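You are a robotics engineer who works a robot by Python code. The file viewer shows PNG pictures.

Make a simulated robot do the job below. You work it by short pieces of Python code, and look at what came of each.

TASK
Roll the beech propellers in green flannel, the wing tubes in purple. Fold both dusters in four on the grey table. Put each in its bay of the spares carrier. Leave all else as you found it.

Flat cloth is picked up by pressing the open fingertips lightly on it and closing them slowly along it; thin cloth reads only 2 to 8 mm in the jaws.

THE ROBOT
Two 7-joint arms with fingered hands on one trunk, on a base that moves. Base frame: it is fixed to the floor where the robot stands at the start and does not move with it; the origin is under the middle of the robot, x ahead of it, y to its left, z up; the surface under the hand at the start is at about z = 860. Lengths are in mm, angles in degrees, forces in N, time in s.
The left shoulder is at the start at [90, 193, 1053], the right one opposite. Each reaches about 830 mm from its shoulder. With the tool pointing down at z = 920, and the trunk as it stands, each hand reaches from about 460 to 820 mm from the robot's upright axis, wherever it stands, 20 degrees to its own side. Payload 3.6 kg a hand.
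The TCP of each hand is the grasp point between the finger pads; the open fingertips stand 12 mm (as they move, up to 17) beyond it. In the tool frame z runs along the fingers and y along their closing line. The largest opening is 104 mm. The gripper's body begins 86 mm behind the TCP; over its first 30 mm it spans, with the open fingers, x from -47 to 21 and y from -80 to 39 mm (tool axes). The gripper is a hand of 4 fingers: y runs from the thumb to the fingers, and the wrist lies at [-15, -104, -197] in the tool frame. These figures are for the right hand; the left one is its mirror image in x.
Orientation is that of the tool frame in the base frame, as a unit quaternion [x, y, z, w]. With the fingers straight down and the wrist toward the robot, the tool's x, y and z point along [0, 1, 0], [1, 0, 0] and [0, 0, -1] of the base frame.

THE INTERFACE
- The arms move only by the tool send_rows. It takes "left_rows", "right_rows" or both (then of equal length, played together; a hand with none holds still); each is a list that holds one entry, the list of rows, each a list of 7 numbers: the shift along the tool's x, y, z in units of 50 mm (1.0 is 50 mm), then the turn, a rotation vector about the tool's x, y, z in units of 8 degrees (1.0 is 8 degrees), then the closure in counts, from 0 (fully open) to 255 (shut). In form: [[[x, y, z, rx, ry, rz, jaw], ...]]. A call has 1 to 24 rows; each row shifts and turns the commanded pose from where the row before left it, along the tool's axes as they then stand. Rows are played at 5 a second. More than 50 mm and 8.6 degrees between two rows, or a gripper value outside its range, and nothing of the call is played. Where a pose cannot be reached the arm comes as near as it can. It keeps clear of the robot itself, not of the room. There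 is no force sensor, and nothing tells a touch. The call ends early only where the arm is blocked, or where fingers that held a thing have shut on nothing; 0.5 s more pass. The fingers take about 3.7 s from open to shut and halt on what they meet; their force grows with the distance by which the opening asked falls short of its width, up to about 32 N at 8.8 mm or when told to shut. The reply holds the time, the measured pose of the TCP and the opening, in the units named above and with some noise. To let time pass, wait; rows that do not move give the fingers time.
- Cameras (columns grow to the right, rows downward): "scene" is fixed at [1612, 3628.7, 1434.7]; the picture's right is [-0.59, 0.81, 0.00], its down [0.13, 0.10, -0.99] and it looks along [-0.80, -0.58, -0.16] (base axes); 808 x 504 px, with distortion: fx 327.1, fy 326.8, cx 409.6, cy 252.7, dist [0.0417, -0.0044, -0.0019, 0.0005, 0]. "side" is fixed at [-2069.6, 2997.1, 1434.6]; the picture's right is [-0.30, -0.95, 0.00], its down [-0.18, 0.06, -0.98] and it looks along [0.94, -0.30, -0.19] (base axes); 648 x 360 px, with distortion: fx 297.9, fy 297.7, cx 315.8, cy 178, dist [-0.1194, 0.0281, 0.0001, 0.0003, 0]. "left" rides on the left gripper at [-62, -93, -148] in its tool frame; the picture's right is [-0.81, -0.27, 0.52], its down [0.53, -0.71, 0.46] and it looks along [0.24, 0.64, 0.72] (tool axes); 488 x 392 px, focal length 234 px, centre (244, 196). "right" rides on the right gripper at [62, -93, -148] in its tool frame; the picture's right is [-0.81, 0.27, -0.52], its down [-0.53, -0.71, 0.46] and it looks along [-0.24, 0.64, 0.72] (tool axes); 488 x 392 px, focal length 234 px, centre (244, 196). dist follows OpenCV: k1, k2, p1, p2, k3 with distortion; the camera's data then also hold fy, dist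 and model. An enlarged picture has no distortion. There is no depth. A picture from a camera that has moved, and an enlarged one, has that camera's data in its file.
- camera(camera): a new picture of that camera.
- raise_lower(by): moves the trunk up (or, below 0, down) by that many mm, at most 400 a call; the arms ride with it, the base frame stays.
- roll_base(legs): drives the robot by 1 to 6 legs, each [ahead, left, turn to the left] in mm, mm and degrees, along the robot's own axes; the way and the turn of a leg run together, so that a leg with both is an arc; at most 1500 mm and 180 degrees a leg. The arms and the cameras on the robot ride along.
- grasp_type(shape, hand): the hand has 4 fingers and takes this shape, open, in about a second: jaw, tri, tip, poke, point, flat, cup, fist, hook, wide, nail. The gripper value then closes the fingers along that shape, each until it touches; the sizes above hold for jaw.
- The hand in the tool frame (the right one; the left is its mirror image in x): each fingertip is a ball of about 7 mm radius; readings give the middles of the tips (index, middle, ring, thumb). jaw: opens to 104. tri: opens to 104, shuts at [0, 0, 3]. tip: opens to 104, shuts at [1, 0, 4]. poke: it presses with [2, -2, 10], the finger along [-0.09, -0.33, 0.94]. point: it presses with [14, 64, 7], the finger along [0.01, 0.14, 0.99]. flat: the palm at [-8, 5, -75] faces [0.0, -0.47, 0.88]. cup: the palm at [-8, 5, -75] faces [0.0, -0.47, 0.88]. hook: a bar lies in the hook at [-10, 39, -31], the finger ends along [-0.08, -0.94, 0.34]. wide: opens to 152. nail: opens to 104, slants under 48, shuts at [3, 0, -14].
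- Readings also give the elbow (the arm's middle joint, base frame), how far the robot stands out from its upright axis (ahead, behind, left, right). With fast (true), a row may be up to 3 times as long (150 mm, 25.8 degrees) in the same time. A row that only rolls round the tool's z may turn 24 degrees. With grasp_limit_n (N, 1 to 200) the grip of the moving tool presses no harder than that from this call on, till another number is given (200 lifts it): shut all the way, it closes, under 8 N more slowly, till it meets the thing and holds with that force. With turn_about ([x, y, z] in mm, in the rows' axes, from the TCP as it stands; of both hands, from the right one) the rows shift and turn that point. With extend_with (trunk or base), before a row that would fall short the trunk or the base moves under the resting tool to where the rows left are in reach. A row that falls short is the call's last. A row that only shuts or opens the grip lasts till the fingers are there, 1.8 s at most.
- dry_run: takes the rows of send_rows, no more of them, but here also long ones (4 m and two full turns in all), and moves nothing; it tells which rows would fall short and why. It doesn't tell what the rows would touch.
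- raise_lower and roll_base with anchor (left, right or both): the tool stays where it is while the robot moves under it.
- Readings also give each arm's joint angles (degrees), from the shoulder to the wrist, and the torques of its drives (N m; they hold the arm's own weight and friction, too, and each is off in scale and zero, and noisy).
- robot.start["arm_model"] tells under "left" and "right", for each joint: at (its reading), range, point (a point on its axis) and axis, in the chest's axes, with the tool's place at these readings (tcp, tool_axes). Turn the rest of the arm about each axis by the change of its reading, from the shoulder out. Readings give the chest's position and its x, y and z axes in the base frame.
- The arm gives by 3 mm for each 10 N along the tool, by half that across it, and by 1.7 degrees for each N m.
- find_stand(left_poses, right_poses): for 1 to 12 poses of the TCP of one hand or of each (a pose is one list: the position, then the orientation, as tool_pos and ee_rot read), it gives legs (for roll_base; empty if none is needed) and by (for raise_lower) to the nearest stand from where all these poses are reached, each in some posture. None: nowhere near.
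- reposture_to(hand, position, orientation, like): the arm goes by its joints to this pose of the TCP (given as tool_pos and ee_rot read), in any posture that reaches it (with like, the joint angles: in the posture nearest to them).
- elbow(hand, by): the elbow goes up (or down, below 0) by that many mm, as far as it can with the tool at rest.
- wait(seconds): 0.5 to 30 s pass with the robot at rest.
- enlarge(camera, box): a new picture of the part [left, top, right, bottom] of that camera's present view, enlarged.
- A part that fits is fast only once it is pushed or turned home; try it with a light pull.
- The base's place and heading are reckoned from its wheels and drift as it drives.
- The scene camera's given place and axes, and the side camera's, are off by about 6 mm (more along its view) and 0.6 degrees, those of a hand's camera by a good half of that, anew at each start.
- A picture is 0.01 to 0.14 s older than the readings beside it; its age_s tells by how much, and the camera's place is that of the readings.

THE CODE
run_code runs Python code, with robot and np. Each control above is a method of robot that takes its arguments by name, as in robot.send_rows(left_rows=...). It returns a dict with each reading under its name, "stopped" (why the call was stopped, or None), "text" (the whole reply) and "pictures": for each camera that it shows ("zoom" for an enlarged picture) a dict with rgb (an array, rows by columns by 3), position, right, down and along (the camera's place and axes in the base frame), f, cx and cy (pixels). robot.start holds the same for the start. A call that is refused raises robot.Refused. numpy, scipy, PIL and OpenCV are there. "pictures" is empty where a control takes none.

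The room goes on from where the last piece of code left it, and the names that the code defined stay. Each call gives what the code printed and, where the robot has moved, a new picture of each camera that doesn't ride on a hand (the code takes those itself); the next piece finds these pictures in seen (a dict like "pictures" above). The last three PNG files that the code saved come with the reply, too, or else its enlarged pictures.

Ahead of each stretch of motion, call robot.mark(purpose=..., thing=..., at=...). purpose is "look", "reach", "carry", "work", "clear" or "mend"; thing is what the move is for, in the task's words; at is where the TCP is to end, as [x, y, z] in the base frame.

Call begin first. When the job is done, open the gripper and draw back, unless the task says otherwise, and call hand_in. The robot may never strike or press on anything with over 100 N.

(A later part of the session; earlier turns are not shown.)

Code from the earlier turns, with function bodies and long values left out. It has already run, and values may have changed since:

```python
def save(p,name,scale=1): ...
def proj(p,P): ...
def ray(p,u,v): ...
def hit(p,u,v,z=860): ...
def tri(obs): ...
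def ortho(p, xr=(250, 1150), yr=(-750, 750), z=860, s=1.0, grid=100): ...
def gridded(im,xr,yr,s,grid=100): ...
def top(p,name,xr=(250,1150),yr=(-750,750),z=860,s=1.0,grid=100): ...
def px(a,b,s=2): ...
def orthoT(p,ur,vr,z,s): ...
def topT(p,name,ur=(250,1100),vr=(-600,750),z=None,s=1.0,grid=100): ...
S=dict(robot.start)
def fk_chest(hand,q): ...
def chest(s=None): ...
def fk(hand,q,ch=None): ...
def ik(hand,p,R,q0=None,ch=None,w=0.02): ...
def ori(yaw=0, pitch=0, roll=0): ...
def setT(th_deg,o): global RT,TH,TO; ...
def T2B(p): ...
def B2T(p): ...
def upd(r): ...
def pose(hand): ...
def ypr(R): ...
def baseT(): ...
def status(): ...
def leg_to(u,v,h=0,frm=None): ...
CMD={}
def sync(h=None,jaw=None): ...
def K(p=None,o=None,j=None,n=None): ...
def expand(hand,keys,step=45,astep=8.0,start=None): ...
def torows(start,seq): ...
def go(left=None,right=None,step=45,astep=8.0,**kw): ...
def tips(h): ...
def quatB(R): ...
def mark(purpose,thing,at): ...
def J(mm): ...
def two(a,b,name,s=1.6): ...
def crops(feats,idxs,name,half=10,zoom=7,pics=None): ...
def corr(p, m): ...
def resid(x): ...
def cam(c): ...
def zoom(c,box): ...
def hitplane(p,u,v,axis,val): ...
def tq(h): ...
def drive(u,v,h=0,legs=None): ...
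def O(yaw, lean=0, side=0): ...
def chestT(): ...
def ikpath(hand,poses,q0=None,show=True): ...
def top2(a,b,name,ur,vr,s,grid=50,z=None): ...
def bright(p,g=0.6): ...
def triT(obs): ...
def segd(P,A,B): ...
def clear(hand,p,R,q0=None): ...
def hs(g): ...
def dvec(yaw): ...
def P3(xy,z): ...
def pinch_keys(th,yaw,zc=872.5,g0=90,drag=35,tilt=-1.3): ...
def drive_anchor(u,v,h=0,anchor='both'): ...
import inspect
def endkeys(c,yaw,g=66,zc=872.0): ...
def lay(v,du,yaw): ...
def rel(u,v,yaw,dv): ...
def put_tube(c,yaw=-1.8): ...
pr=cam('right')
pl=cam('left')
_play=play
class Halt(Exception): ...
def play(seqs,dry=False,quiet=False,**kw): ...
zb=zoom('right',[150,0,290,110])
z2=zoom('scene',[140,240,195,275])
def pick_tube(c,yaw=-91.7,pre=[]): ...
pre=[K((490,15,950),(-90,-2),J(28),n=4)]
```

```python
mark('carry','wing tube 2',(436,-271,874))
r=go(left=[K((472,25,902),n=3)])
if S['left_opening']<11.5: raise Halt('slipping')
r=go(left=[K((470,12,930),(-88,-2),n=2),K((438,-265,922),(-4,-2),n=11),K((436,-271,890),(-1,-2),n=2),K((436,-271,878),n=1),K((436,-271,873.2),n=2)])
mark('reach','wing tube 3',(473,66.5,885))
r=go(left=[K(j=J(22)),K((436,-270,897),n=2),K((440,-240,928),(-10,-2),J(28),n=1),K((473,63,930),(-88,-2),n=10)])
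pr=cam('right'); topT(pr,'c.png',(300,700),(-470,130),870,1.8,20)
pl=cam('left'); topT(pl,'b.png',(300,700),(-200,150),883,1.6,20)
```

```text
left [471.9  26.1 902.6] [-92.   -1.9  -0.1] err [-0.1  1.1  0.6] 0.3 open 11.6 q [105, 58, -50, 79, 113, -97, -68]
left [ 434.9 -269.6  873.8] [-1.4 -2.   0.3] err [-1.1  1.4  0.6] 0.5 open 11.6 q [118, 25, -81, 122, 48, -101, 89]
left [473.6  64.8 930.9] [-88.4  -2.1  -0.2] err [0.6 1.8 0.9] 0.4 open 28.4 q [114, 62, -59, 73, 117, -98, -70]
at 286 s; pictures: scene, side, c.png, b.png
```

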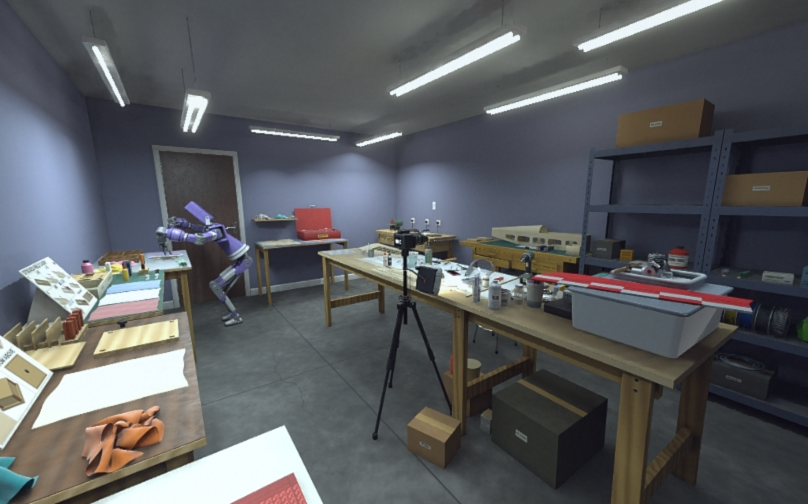

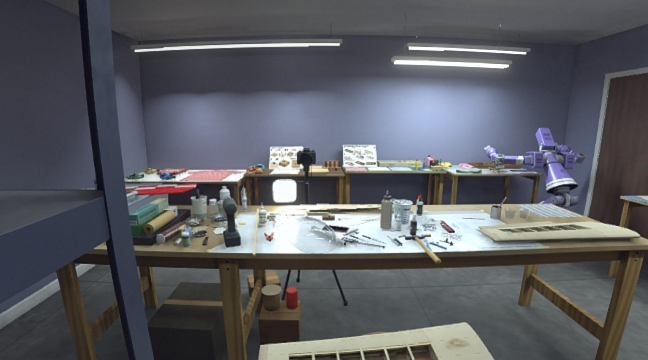

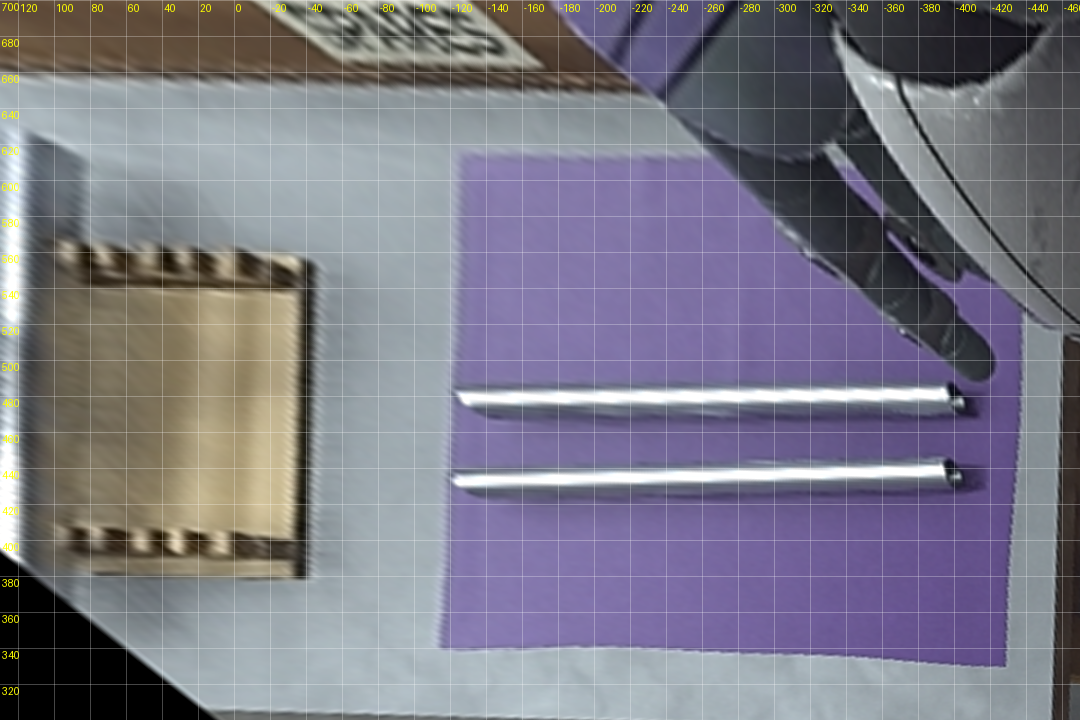

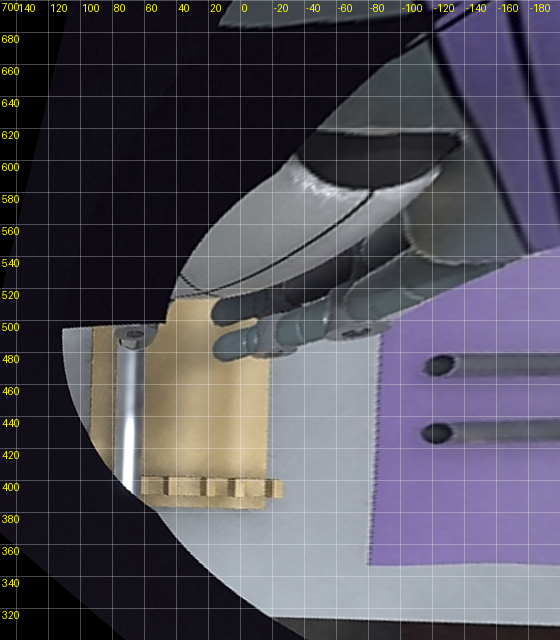

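```python
CMD['left'][0]=CMD['left'][0]+np.array([0.3,1.3,0.7])
r=pick_tube((473,67.5))
mark('carry','wing tube 3',(400,-271,874))
r=go(left=[K((473,67.5,902),n=3)])
if S['left_opening']<10.5: raise Halt('slipping')
go(left=[K((468,54,930),(-88,-2),n=2),K((403,-262,922),(-6,-2),n=11),K((400,-269,890),(-2,-2),n=2),K((400,-269,878),n=1),K((400,-269,873.4),n=2)],dry=True)
```

```text
left [473.4  67.6 885.5] [-92.1  -1.7   0.2] err [0.4 0.1 0.3] 0.5 open 11.3 q [110, 62, -61, 73, 117, -95, -77]
[[463.6  56.6 882.8]
 [481.9  56.6 882.3]
 [498.8  76.  945.3]
 [473.9  82.5 881.6]]
Traceback (most recent call last):
  File "code100", line 2, in <module>
    r=pick_tube((473,67.5))
  File "code98", line 4, in pick_tube
    if S['left_opening']<11.8: raise Halt('thin grip')
                               ^^^^^^^^^^^^^^^^^^^^^^^
Halt: thin grip
at 289 s; pictures: scene, side
```

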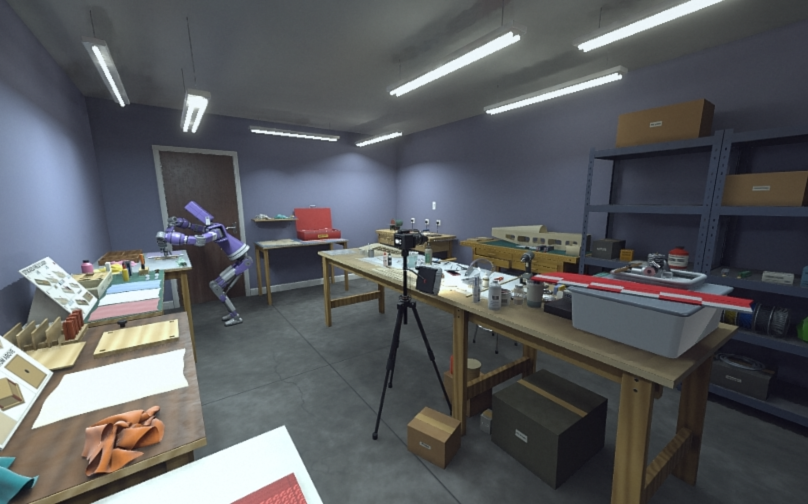

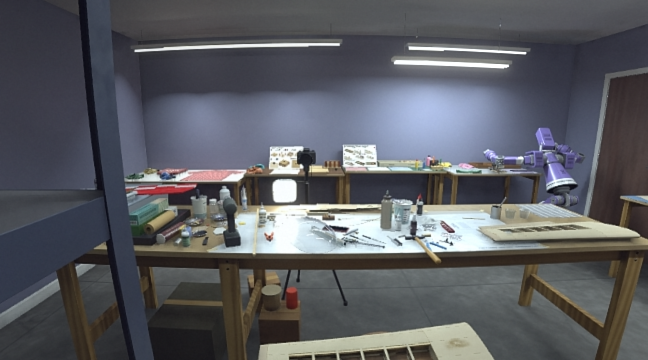

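```python
mark('carry','wing tube 3',(400,-269,874))
r=go(left=[K((473,67.5,902),n=3)])
if S['left_opening']<10.3: raise Halt('slipping')
print([j['range'] for j in robot.start['arm_model']['left']['joints']] if 'joints' in robot.start['arm_model']['left'] else robot.start['arm_model']['left'].keys())
ks=[K((468,54,930),(-88,-2),n=2),K((403,-262,922),(-6,-2),n=11),K((400,-269,890),(-2,-2),n=2),K((400,-269,878),n=1),K((400,-269,873.4),n=2)]
go(left=ks,dry=True)
```

```text
left [473.3  67.8 902.2] [-92.1  -1.7   0.2] err [0.3 0.3 0.2] 0.5 open 11.3 q [111, 61, -60, 72, 117, -97, -76]
dict_keys(['at', 'range', 'point', 'axis', 'slides', 'tcp', 'tool_axes'])
every row is in reach
left fingertips at the last pose, as now bent (base frame): [[307.0, -388.0, 868.0], [313.0, -371.0, 868.0], [301.0, -350.0, 936.0], [286.0, -371.0, 868.0]]
at 290 s; pictures: scene, side
```

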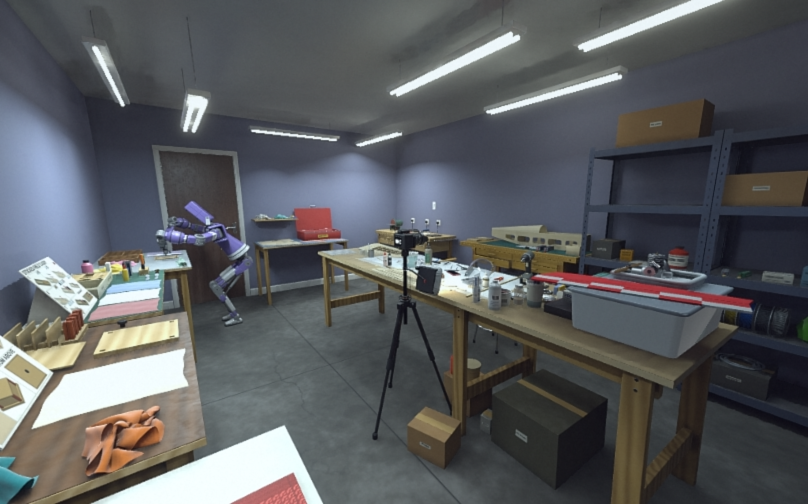

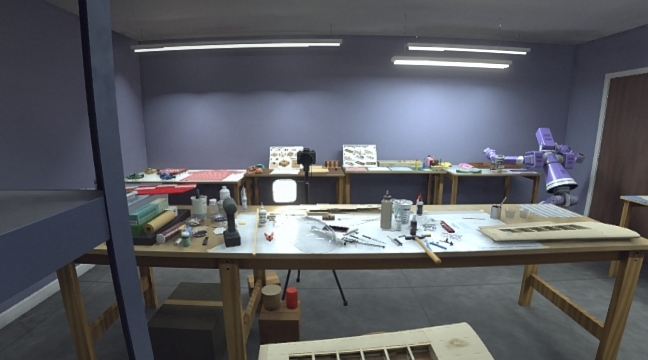

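```python
ks[-1]=K((400,-269,874.0),n=2)
r=go(left=ks)
mark('reach','the three wing tubes',(439,-270,876))
r=go(left=[K(j=J(22)),K((401,-269,896),n=2),K((425,-270,903),(-2,-1),J(70),n=4),K((439,-270,902),(-2,0),0,n=3)])
print(tips('left').round(1))
pr=cam('right'); pl=cam('left'); two(pl,pr,'a.png'); top2(pl,pr,'b.png',(320,640),((-450,-90),(-450,-90)),2,20,870)
```

```text
left [ 398.7 -269.1  872.9] [-2.5 -1.9  0.3] err [-1.3 -0.1 -1.1] 0.6 open 10.7 q [122, 25, -85, 129, 52, -102, 96]
left [ 437.8 -269.3  900.4] [-2.4  0.1  0.5] err [-1.2  0.7 -1.6] 0.7 open 89.9 q [126, 26, -83, 120, 58, -97, 88]
[[ 489.5 -280.1  896.4]
 [ 490.3 -261.9  896.5]
 [ 431.9 -244.9  957. ]
 [ 386.  -266.6  897.2]]
at 297 s; pictures: scene, side, a.png, b.png
```

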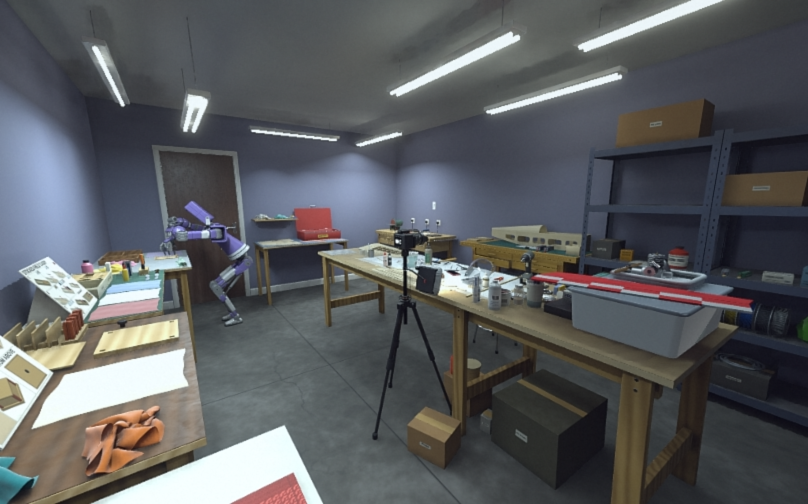

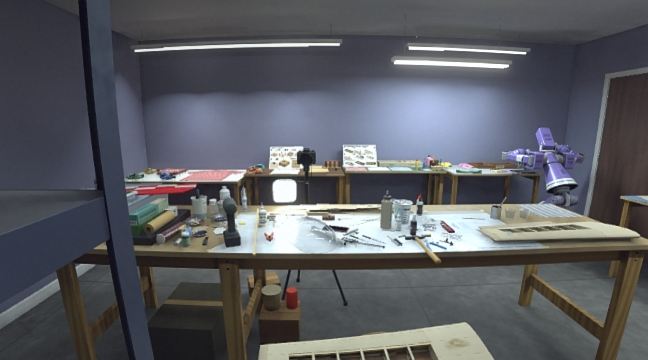

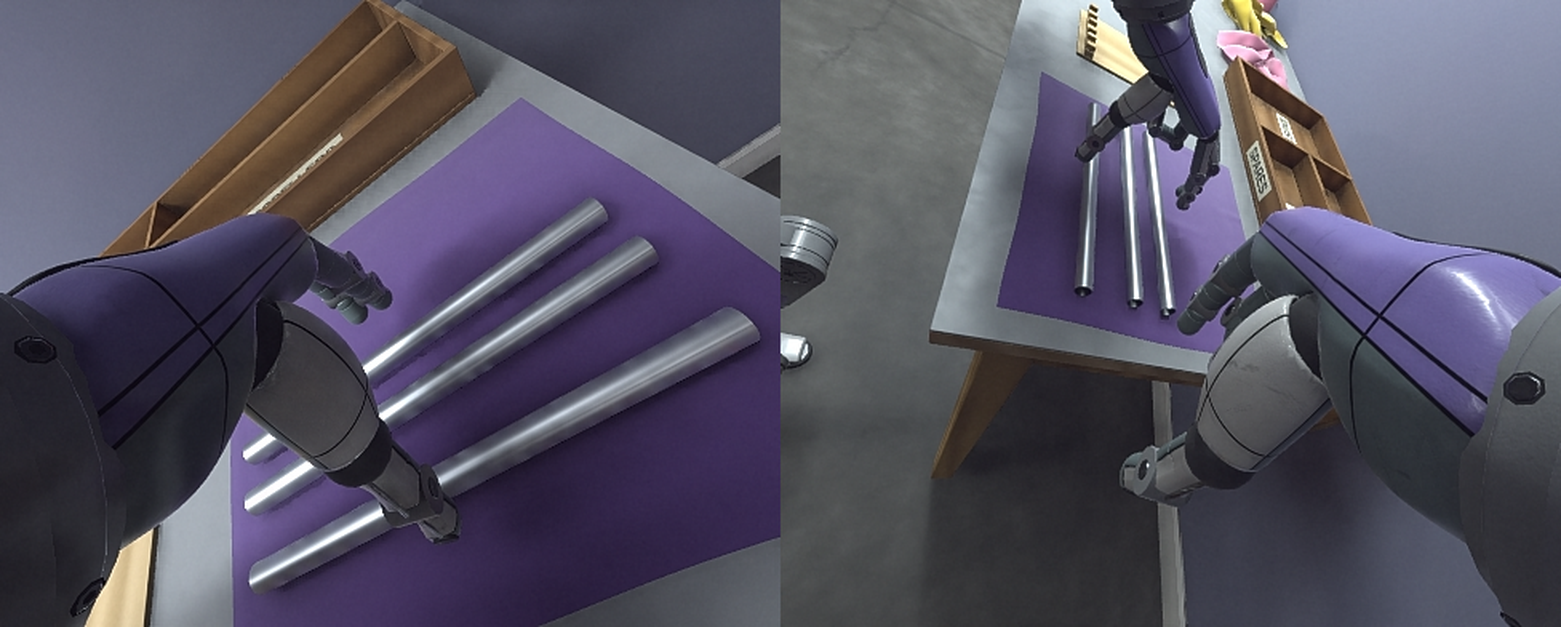

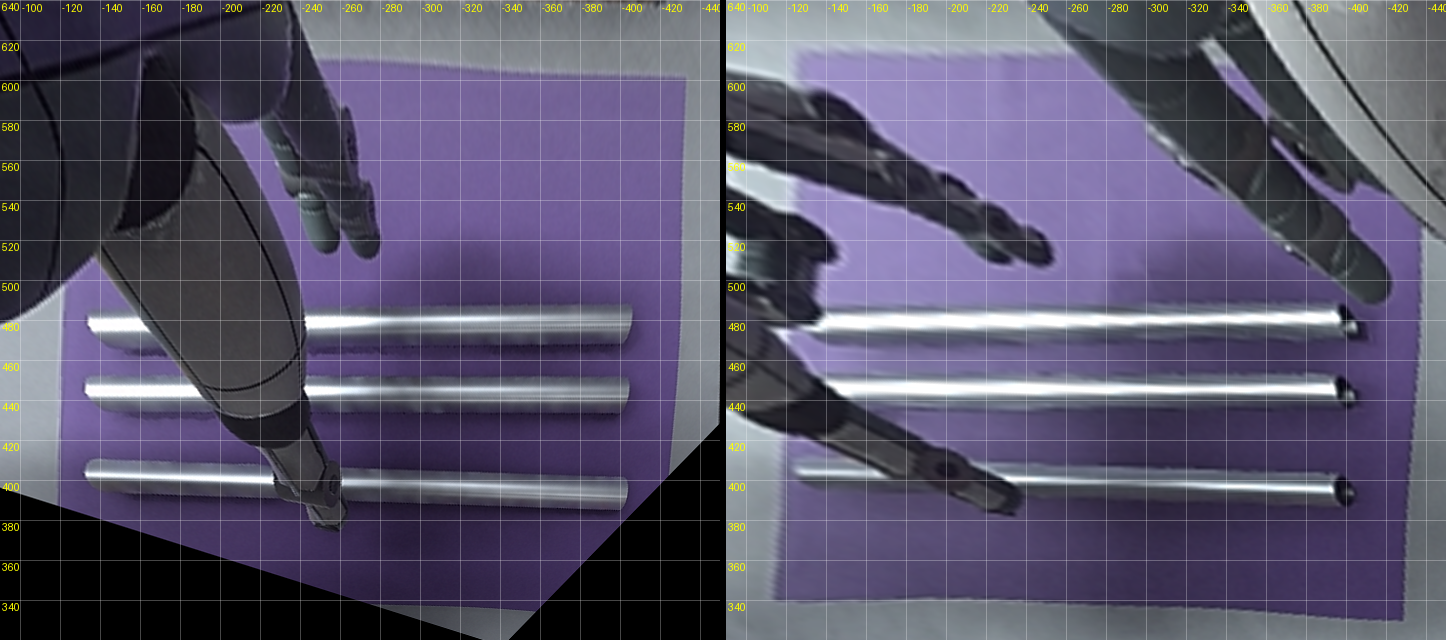

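```python
def trim(h):
    CMD[h][0]=pose(h)[0].copy()
trim('left')
mark('work','wing tubes: gather into a row',(454,-270,875.5))
r=go(left=[K((438,-270,897),(-2,0),0,n=2),K((438,-270,876),n=3),K((454,-270,875.5),(-2,-0.5),J(47),n=12),K(n=1)],grasp_limit_n=4)
print(tips('left').round(1))
pr=cam('right'); pl=cam('left'); two(pl,pr,'a.png'); top2(pl,pr,'b.png',(320,640),((-450,-90),(-450,-90)),2,20,870)
```

```text
left [ 453.5 -271.   875.4] [-2.5 -0.3  0.2] err [-0.5 -1.  -0.1] 0.5 open 46.7 q [124, 26, -86, 117, 53, -93, 88]
[[ 482.2 -281.2  871.2]
 [ 483.  -262.9  871.2]
 [ 447.1 -246.3  931.9]
 [ 421.4 -268.6  872.4]]
at 302 s; pictures: scene, side, a.png, b.png
```

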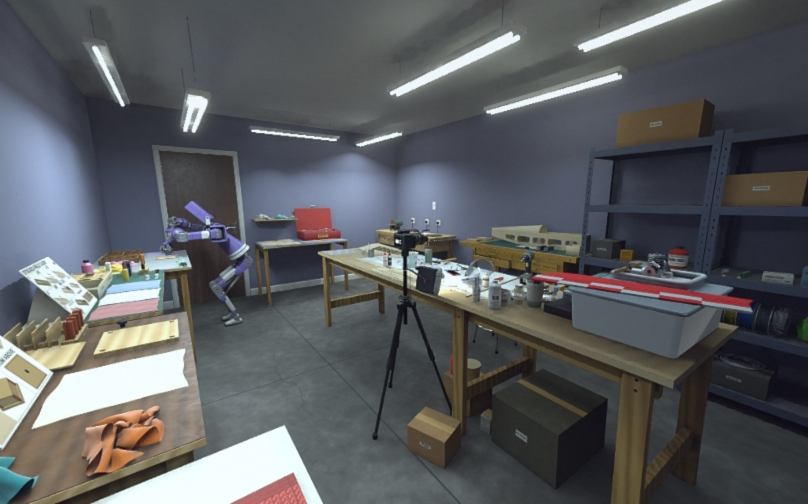

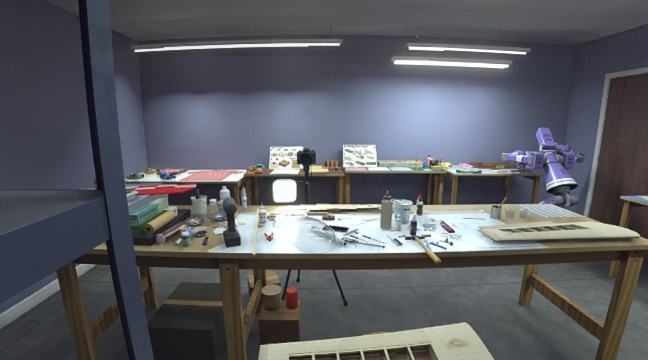

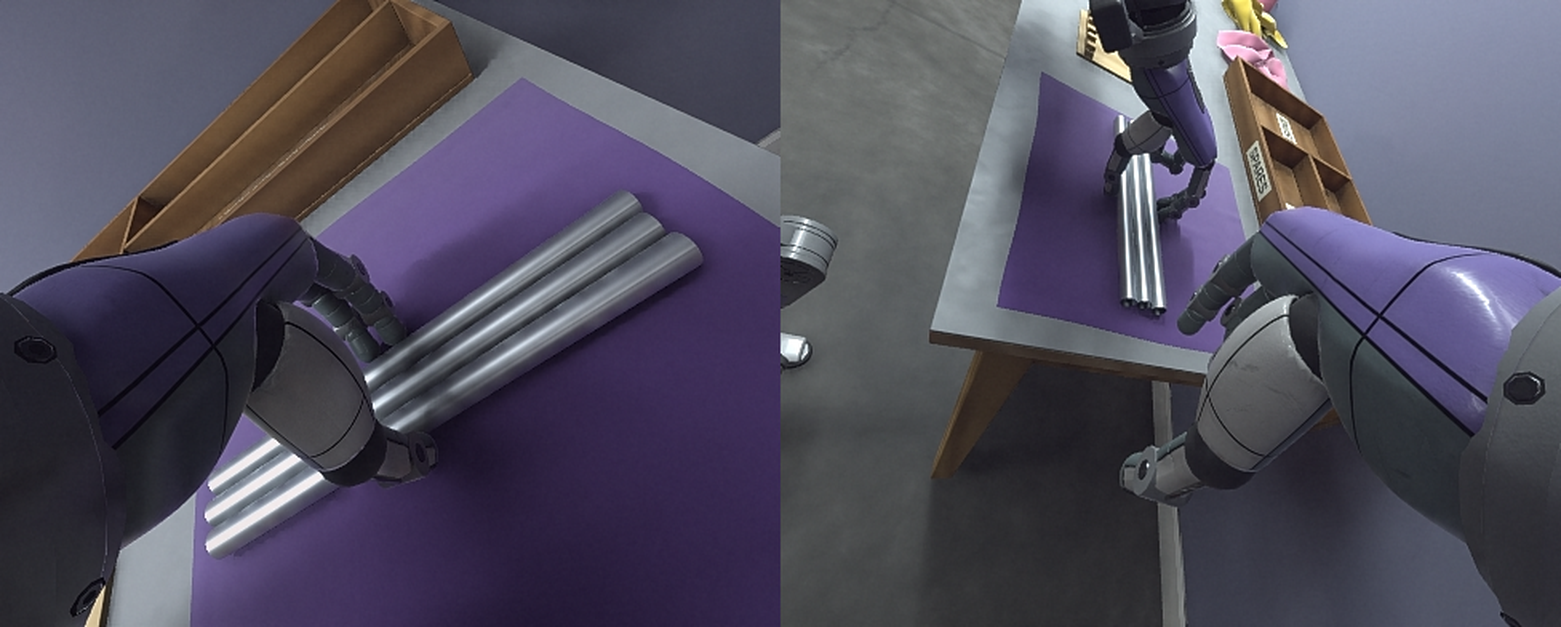

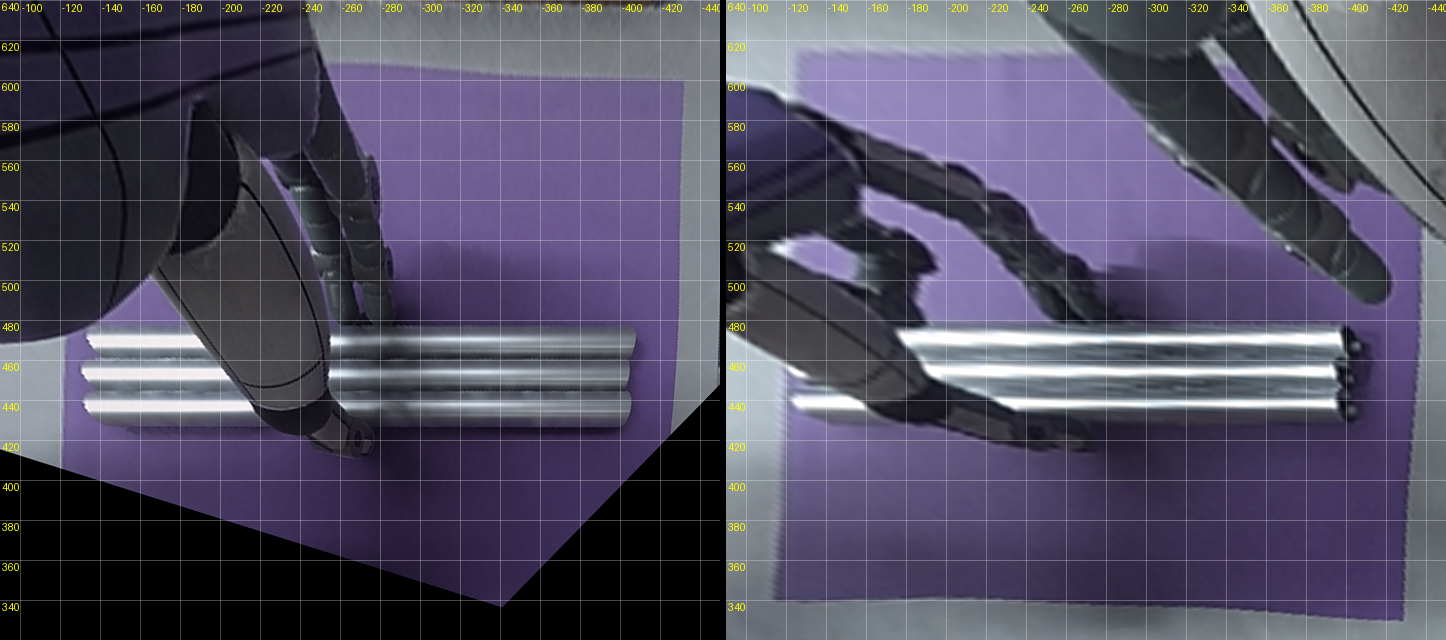

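```python
pkL=pinch_keys((354,-117.5),-83,zc=872.3,g0=86,drag=28)
pkR=pinch_keys((344,-411.5),80,zc=872.3,g0=86,drag=28)
mark('reach','purple flannel near corners',P3(pkR['end'],873))
r=go(left=[K(j=J(58),n=2),K((452,-268,905),n=2),K((380,-175,925),(-75,-1),J(80),n=9)],
     right=[K(n=6),K((370,-400,935),(78,-1),J(86),n=7)],grasp_limit_n=10)
upd(robot.grasp_type(shape='tip',hand='left')); CMD['left'][2]=0
r=go(left=[K(pkL['pre']['p'],pkL['pre']['R'],pkL['pre']['j'],n=4)],right=[K(pkR['pre']['p'],pkR['pre']['R'],pkR['pre']['j'],n=4)])
print(tips('left').round(1),tips('right').round(1))
pr=cam('right'); pl=cam('left'); two(pl,pr,'a.png'); top2(pl,pr,'b.png',(300,520),((-300,-60),(-470,-230)),3,20,862)
```

```text
left [ 380.6 -176.   926.2] [-75.5  -0.9   0.3] err [ 0.6 -1.   1.2] 0.5 open 81.2 q [121, 58, -72, 123, 102, -66, -9]
right [ 370.  -400.6  934.6] [78.  -1.3  0.1] err [-0.  -0.6 -0.4] 0.3 open 87.3 q [120, 65, -69, 122, 110, -69, -22]
left [ 359.9 -167.5  885.1] [-83.4  -1.2  -0. ] err [-0.2 -0.1  0.8] 0.4 open 93.7 q [114, 61, -73, 126, 103, -63, -20]
right [ 352.5 -362.6  884.2] [79.8 -1.1  0. ] err [-0.2 -0.6 -0.1] 0.3 open 87.3 q [114, 61, -73, 128, 101, -62, -16]
[[ 363.2 -205.   879.6]
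 [ 368.2 -161.2  934.6]
 [ 384.  -157.1  943.1]
 [ 355.1 -127.   879.3]] [[ 361.  -312.3  881.5]
 [ 361.2 -368.8  930.6]
 [ 375.5 -375.1  938.8]
 [ 343.1 -412.8  879.6]]
at 308 s; pictures: scene, side, a.png, b.png
```

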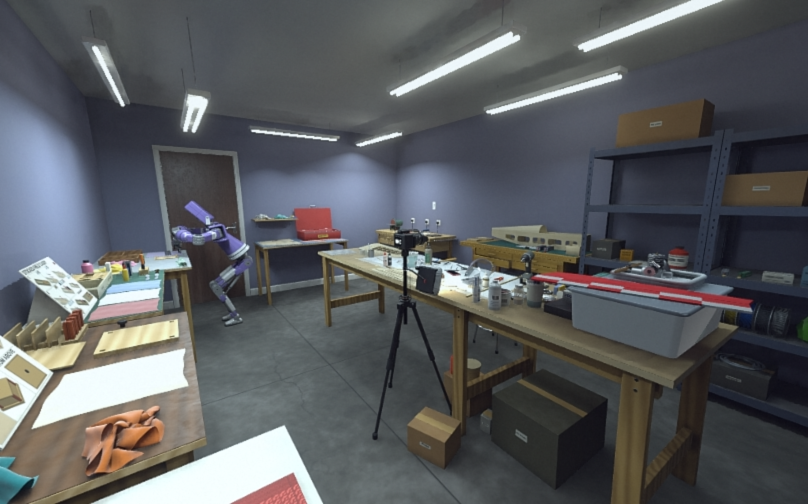

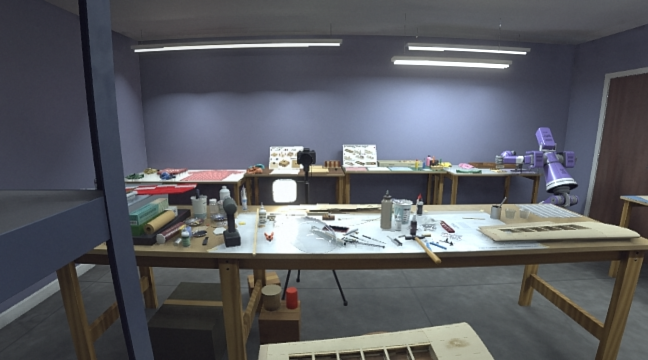

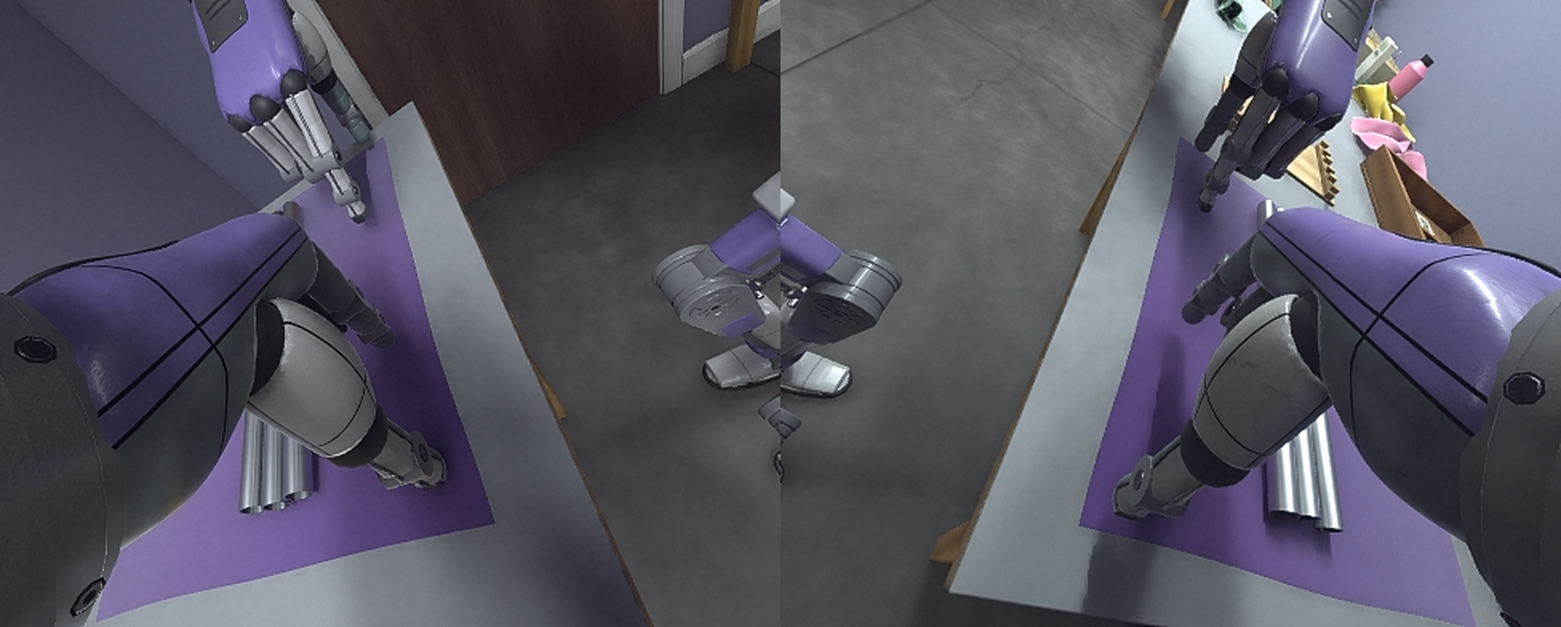

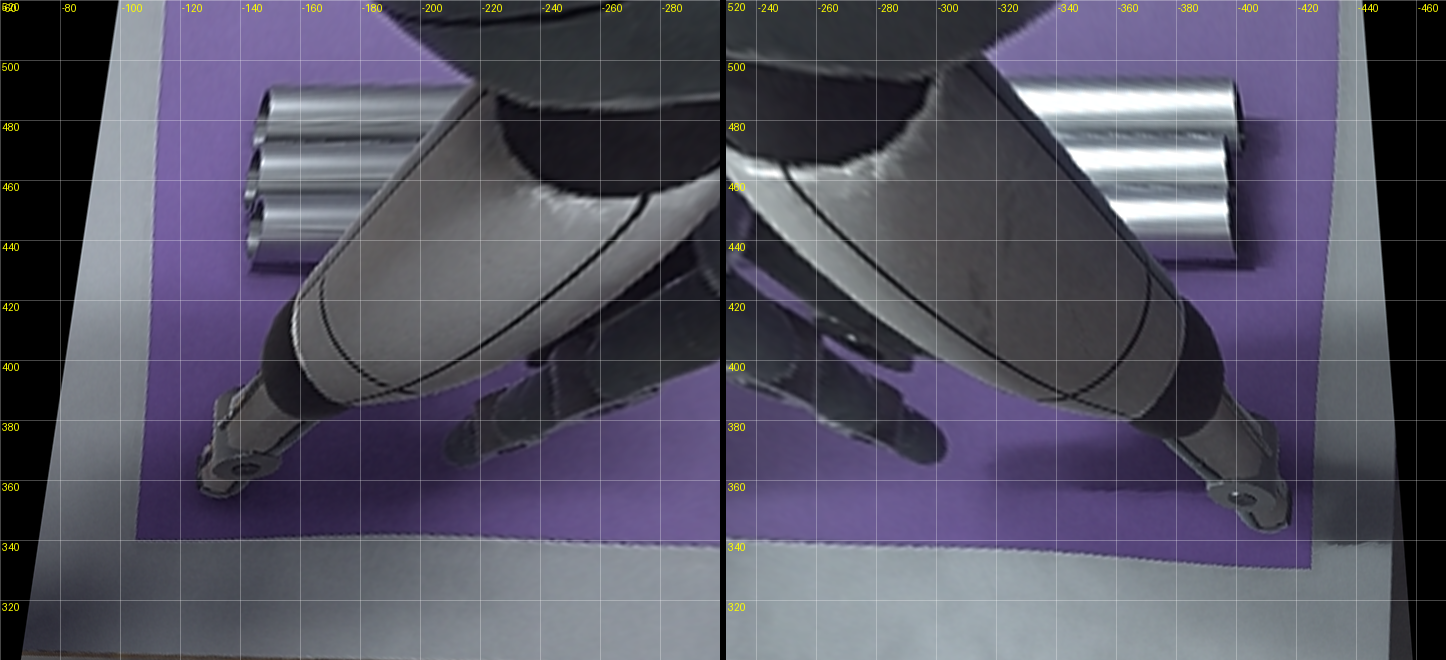

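```python
r=robot.camera(camera='left'); print(r['text'][:700])
```

```text
taken
at 310 s; pictures: none, as the robot has not moved
```

```python
trim('left')
r=go(left=pkL['down'][:1],right=pkR['down'][:1]); print(tips('left').round(1),tips('right').round(1))
tl=tips('left')
if abs(np.linalg.norm(tl[0]-tl[3])-100.6)>6: raise Halt('left span')
r=go(left=pkL['down'][1:]+pkL['ph1'],right=pkR['down'][1:]+pkR['ph1']); print(tips('left').round(1),tips('right').round(1))
pr=cam('right'); pl=cam('left'); two(pl,pr,'a.png')
```

```text
left [ 360.5 -167.9  875.6] [-83.3  -1.2  -0.1] err [ 0.3 -0.5  0.3] 0.3 open 92.8 q [113, 61, -73, 126, 102, -62, -21]
right [ 352.6 -362.3  875.2] [79.8 -1.1  0.2] err [-0.2 -0.4 -0.1] 0.3 open 87.3 q [113, 62, -73, 128, 100, -62, -17]
[[ 363.6 -201.1  870.1]
 [ 369.8 -163.3  933.7]
 [ 384.3 -159.4  941.8]
 [ 356.1 -130.9  868.2]] [[ 361.1 -312.1  872.6]
 [ 361.3 -368.6  921.6]
 [ 375.7 -375.   929.8]
 [ 343.2 -412.6  870.5]]
Traceback (most recent call last):
  File "code106", line 4, in <module>
    if abs(np.linalg.norm(tl[0]-tl[3])-100.6)>6: raise Halt('left span')
                                                 ^^^^^^^^^^^^^^^^^^^^^^^
Halt: left span
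at 313 s; pictures: scene, side
```

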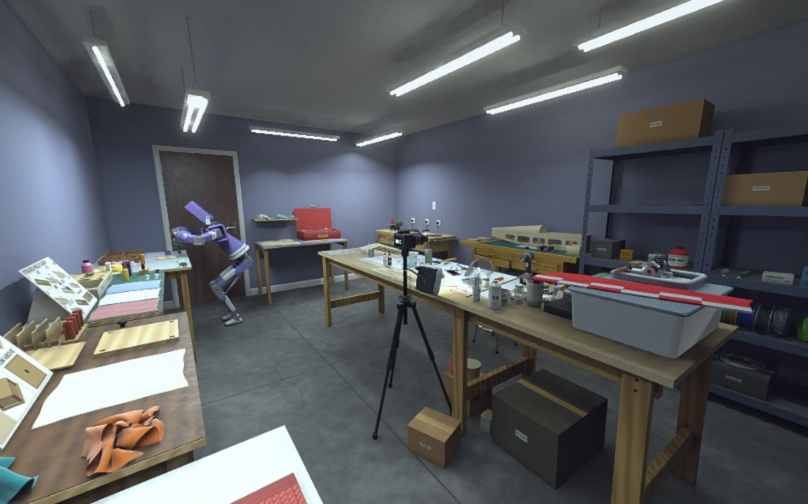

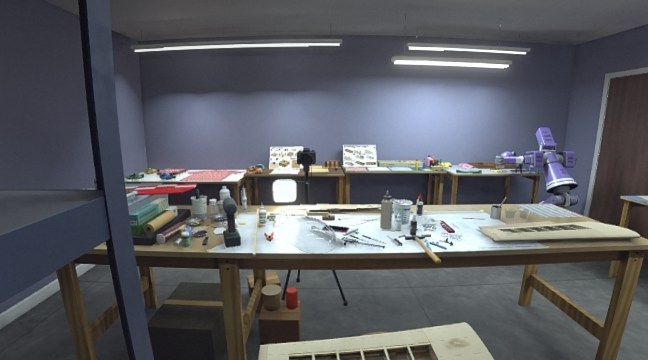

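```python
print(S['text'][:520])
pr=cam('right'); pl=cam('left'); two(pl,pr,'a.png')
z1=zoom('right',[230,20,370,150]); save(z1,'b.png',1.7)
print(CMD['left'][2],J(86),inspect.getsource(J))
```

```text
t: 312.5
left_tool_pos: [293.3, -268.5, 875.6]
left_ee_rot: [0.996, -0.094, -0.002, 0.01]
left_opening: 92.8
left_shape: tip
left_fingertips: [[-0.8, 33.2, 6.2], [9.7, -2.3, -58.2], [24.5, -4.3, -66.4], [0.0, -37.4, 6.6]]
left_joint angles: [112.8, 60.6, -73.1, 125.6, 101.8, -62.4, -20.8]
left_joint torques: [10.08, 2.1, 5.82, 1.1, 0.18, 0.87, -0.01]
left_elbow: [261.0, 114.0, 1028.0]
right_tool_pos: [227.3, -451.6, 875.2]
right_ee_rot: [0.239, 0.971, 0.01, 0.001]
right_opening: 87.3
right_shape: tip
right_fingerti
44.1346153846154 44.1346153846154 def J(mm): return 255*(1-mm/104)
at 315 s; pictures: a.png, b.png
```

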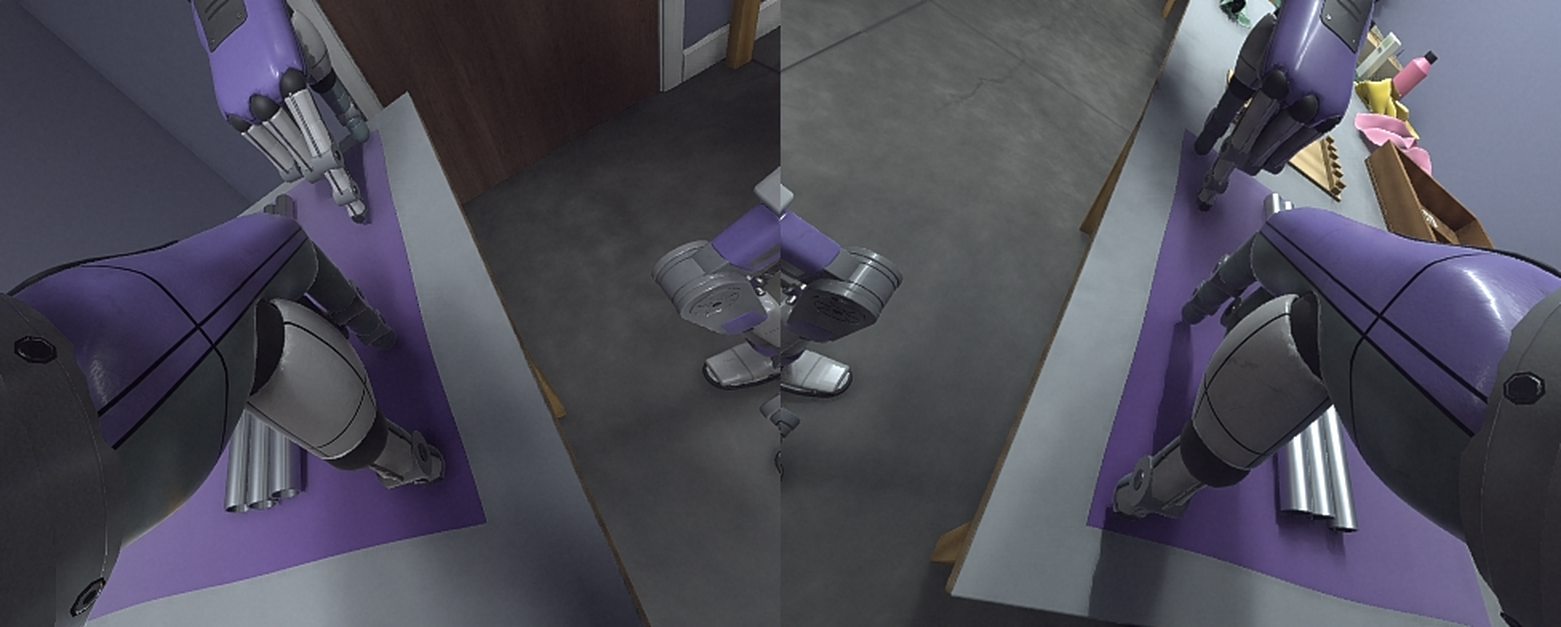

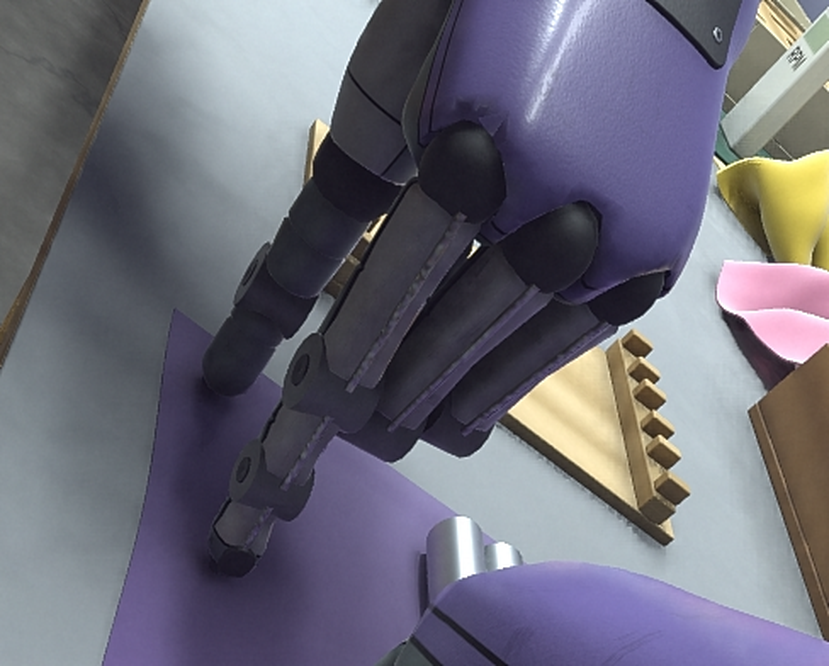

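```python
mark('mend','left fingers, before pinching the purple flannel',(360,-168,880))
r=go(left=[K((360.5,-168,880),j=0,n=1),K(j=0)])
print(S['left_fingertips'])
```

```text
left [ 361.1 -168.3  880.7] [-83.3  -1.2  -0.1] err [ 0.6 -0.3  0.7] 0.3 open 94.0 q [113, 60, -73, 125, 102, -63, -21]
[[0.0, 55.2, 3.8], [9.0, -3.9, -47.4], [24.8, -8.5, -55.6], [0.3, -59.0, 1.8]]
at 316 s; pictures: scene, side
```

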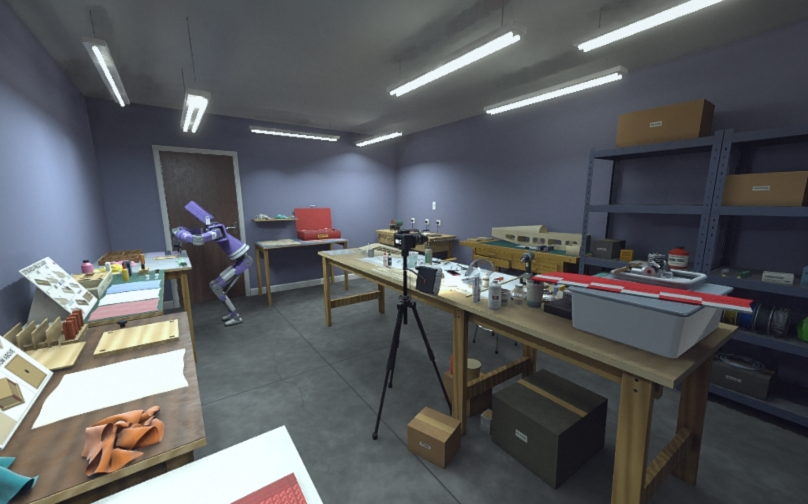

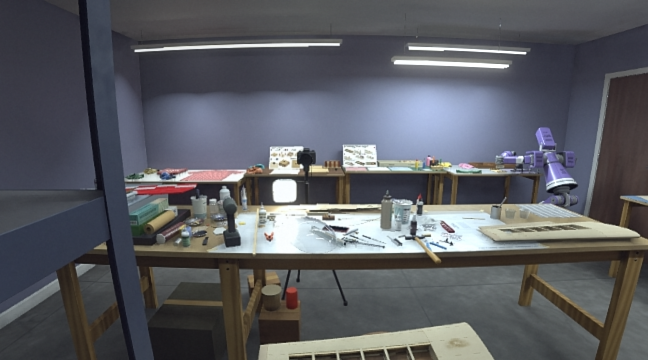

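```python
mark('reach','purple flannel near corners',P3(pkL['end'],873))
k=pkL['down'][0]
r=go(left=[K(k['p']+np.array([0,0,1.5]),k['R'],k['j'],n=4)])
print(S['left_fingertips'])
```

```text
left [ 360.1 -167.8  877.4] [-83.3  -1.2  -0.1] err [-0.  -0.4  0.6] 0.3 open 88.4 q [113, 61, -73, 126, 102, -63, -21]
[[0.3, 47.1, 4.8], [9.0, -3.9, -47.4], [24.5, -6.6, -55.9], [-0.1, -48.2, 3.6]]
at 318 s; pictures: scene, side
```

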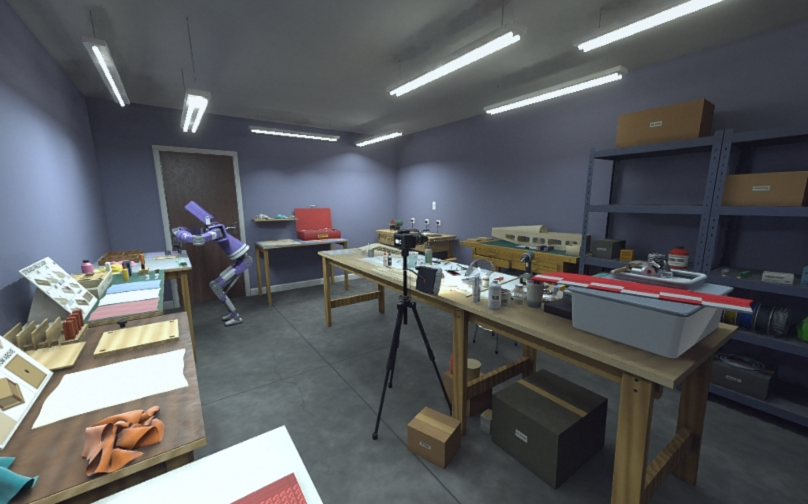

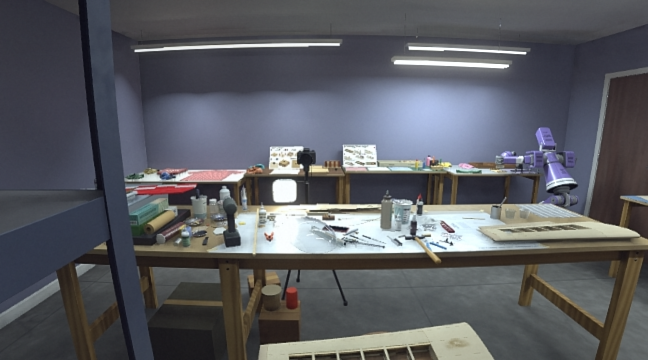

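```python
trim('left')
r=go(left=pkL['down'][1:]+pkL['ph1'],right=pkR['down'][1:]+pkR['ph1']); print(tips('left').round(1),tips('right').round(1)); print(S['left_fingertips'])
pr=cam('right'); pl=cam('left'); two(pl,pr,'a.png')
```

```text
left [ 362.1 -181.1  872.7] [-83.3  -1.   -0.1] err [0.3 0.2 0.2] 0.4 open 56.8 q [113, 58, -73, 125, 100, -62, -18]
right [ 355.  -347.7  872.9] [79.8 -1.1  0.2] err [-0.2  0.4  0.4] 0.3 open 56.3 q [113, 59, -74, 128, 97, -61, -14]
[[ 366.  -214.5  868.4]
 [ 369.9 -174.7  919.4]
 [ 385.7 -170.6  928.4]
 [ 357.4 -144.4  868.5]] [[ 360.9 -312.4  869.5]
 [ 363.8 -354.   919.3]
 [ 378.1 -360.4  927.5]
 [ 349.2 -382.9  870.1]]
[[0.0, 33.6, 4.9], [8.4, -4.6, -46.8], [24.5, -6.6, -55.9], [-0.4, -37.1, 3.5]]
at 321 s; pictures: scene, side, a.png
```

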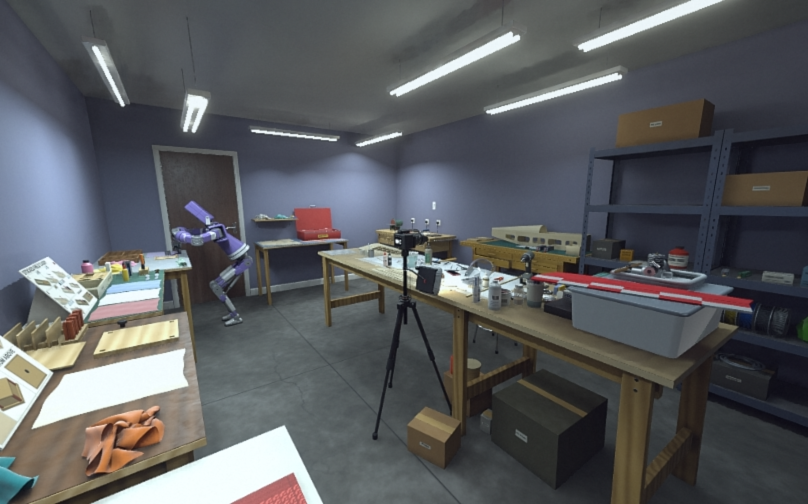

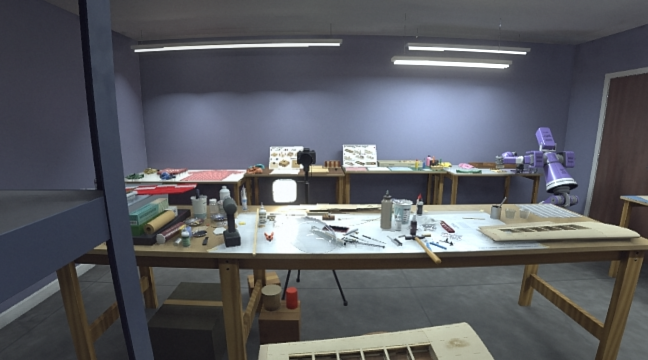

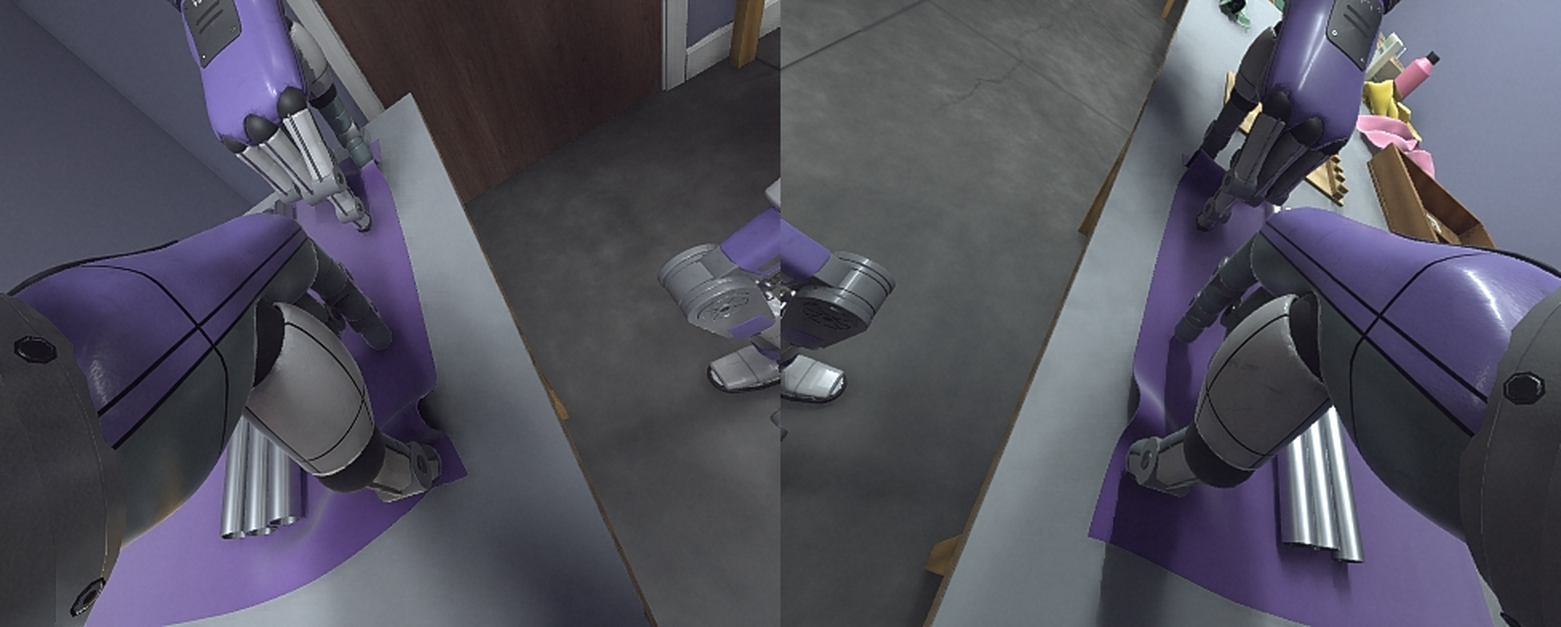

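```python
print(B2T(hit(pr,(1088-780.8)/1.6,537/1.6,862)).round(1),B2T(hit(pl,467/1.6,475/1.6,862)).round(1))
top2(pl,pr,'b.png',(300,520),((-300,-60),(-470,-230)),3,20,862)
```

```text
[ 333.9 -414.6  862. ] [ 343.  -135.7  862. ]
at 321 s; pictures: b.png
```

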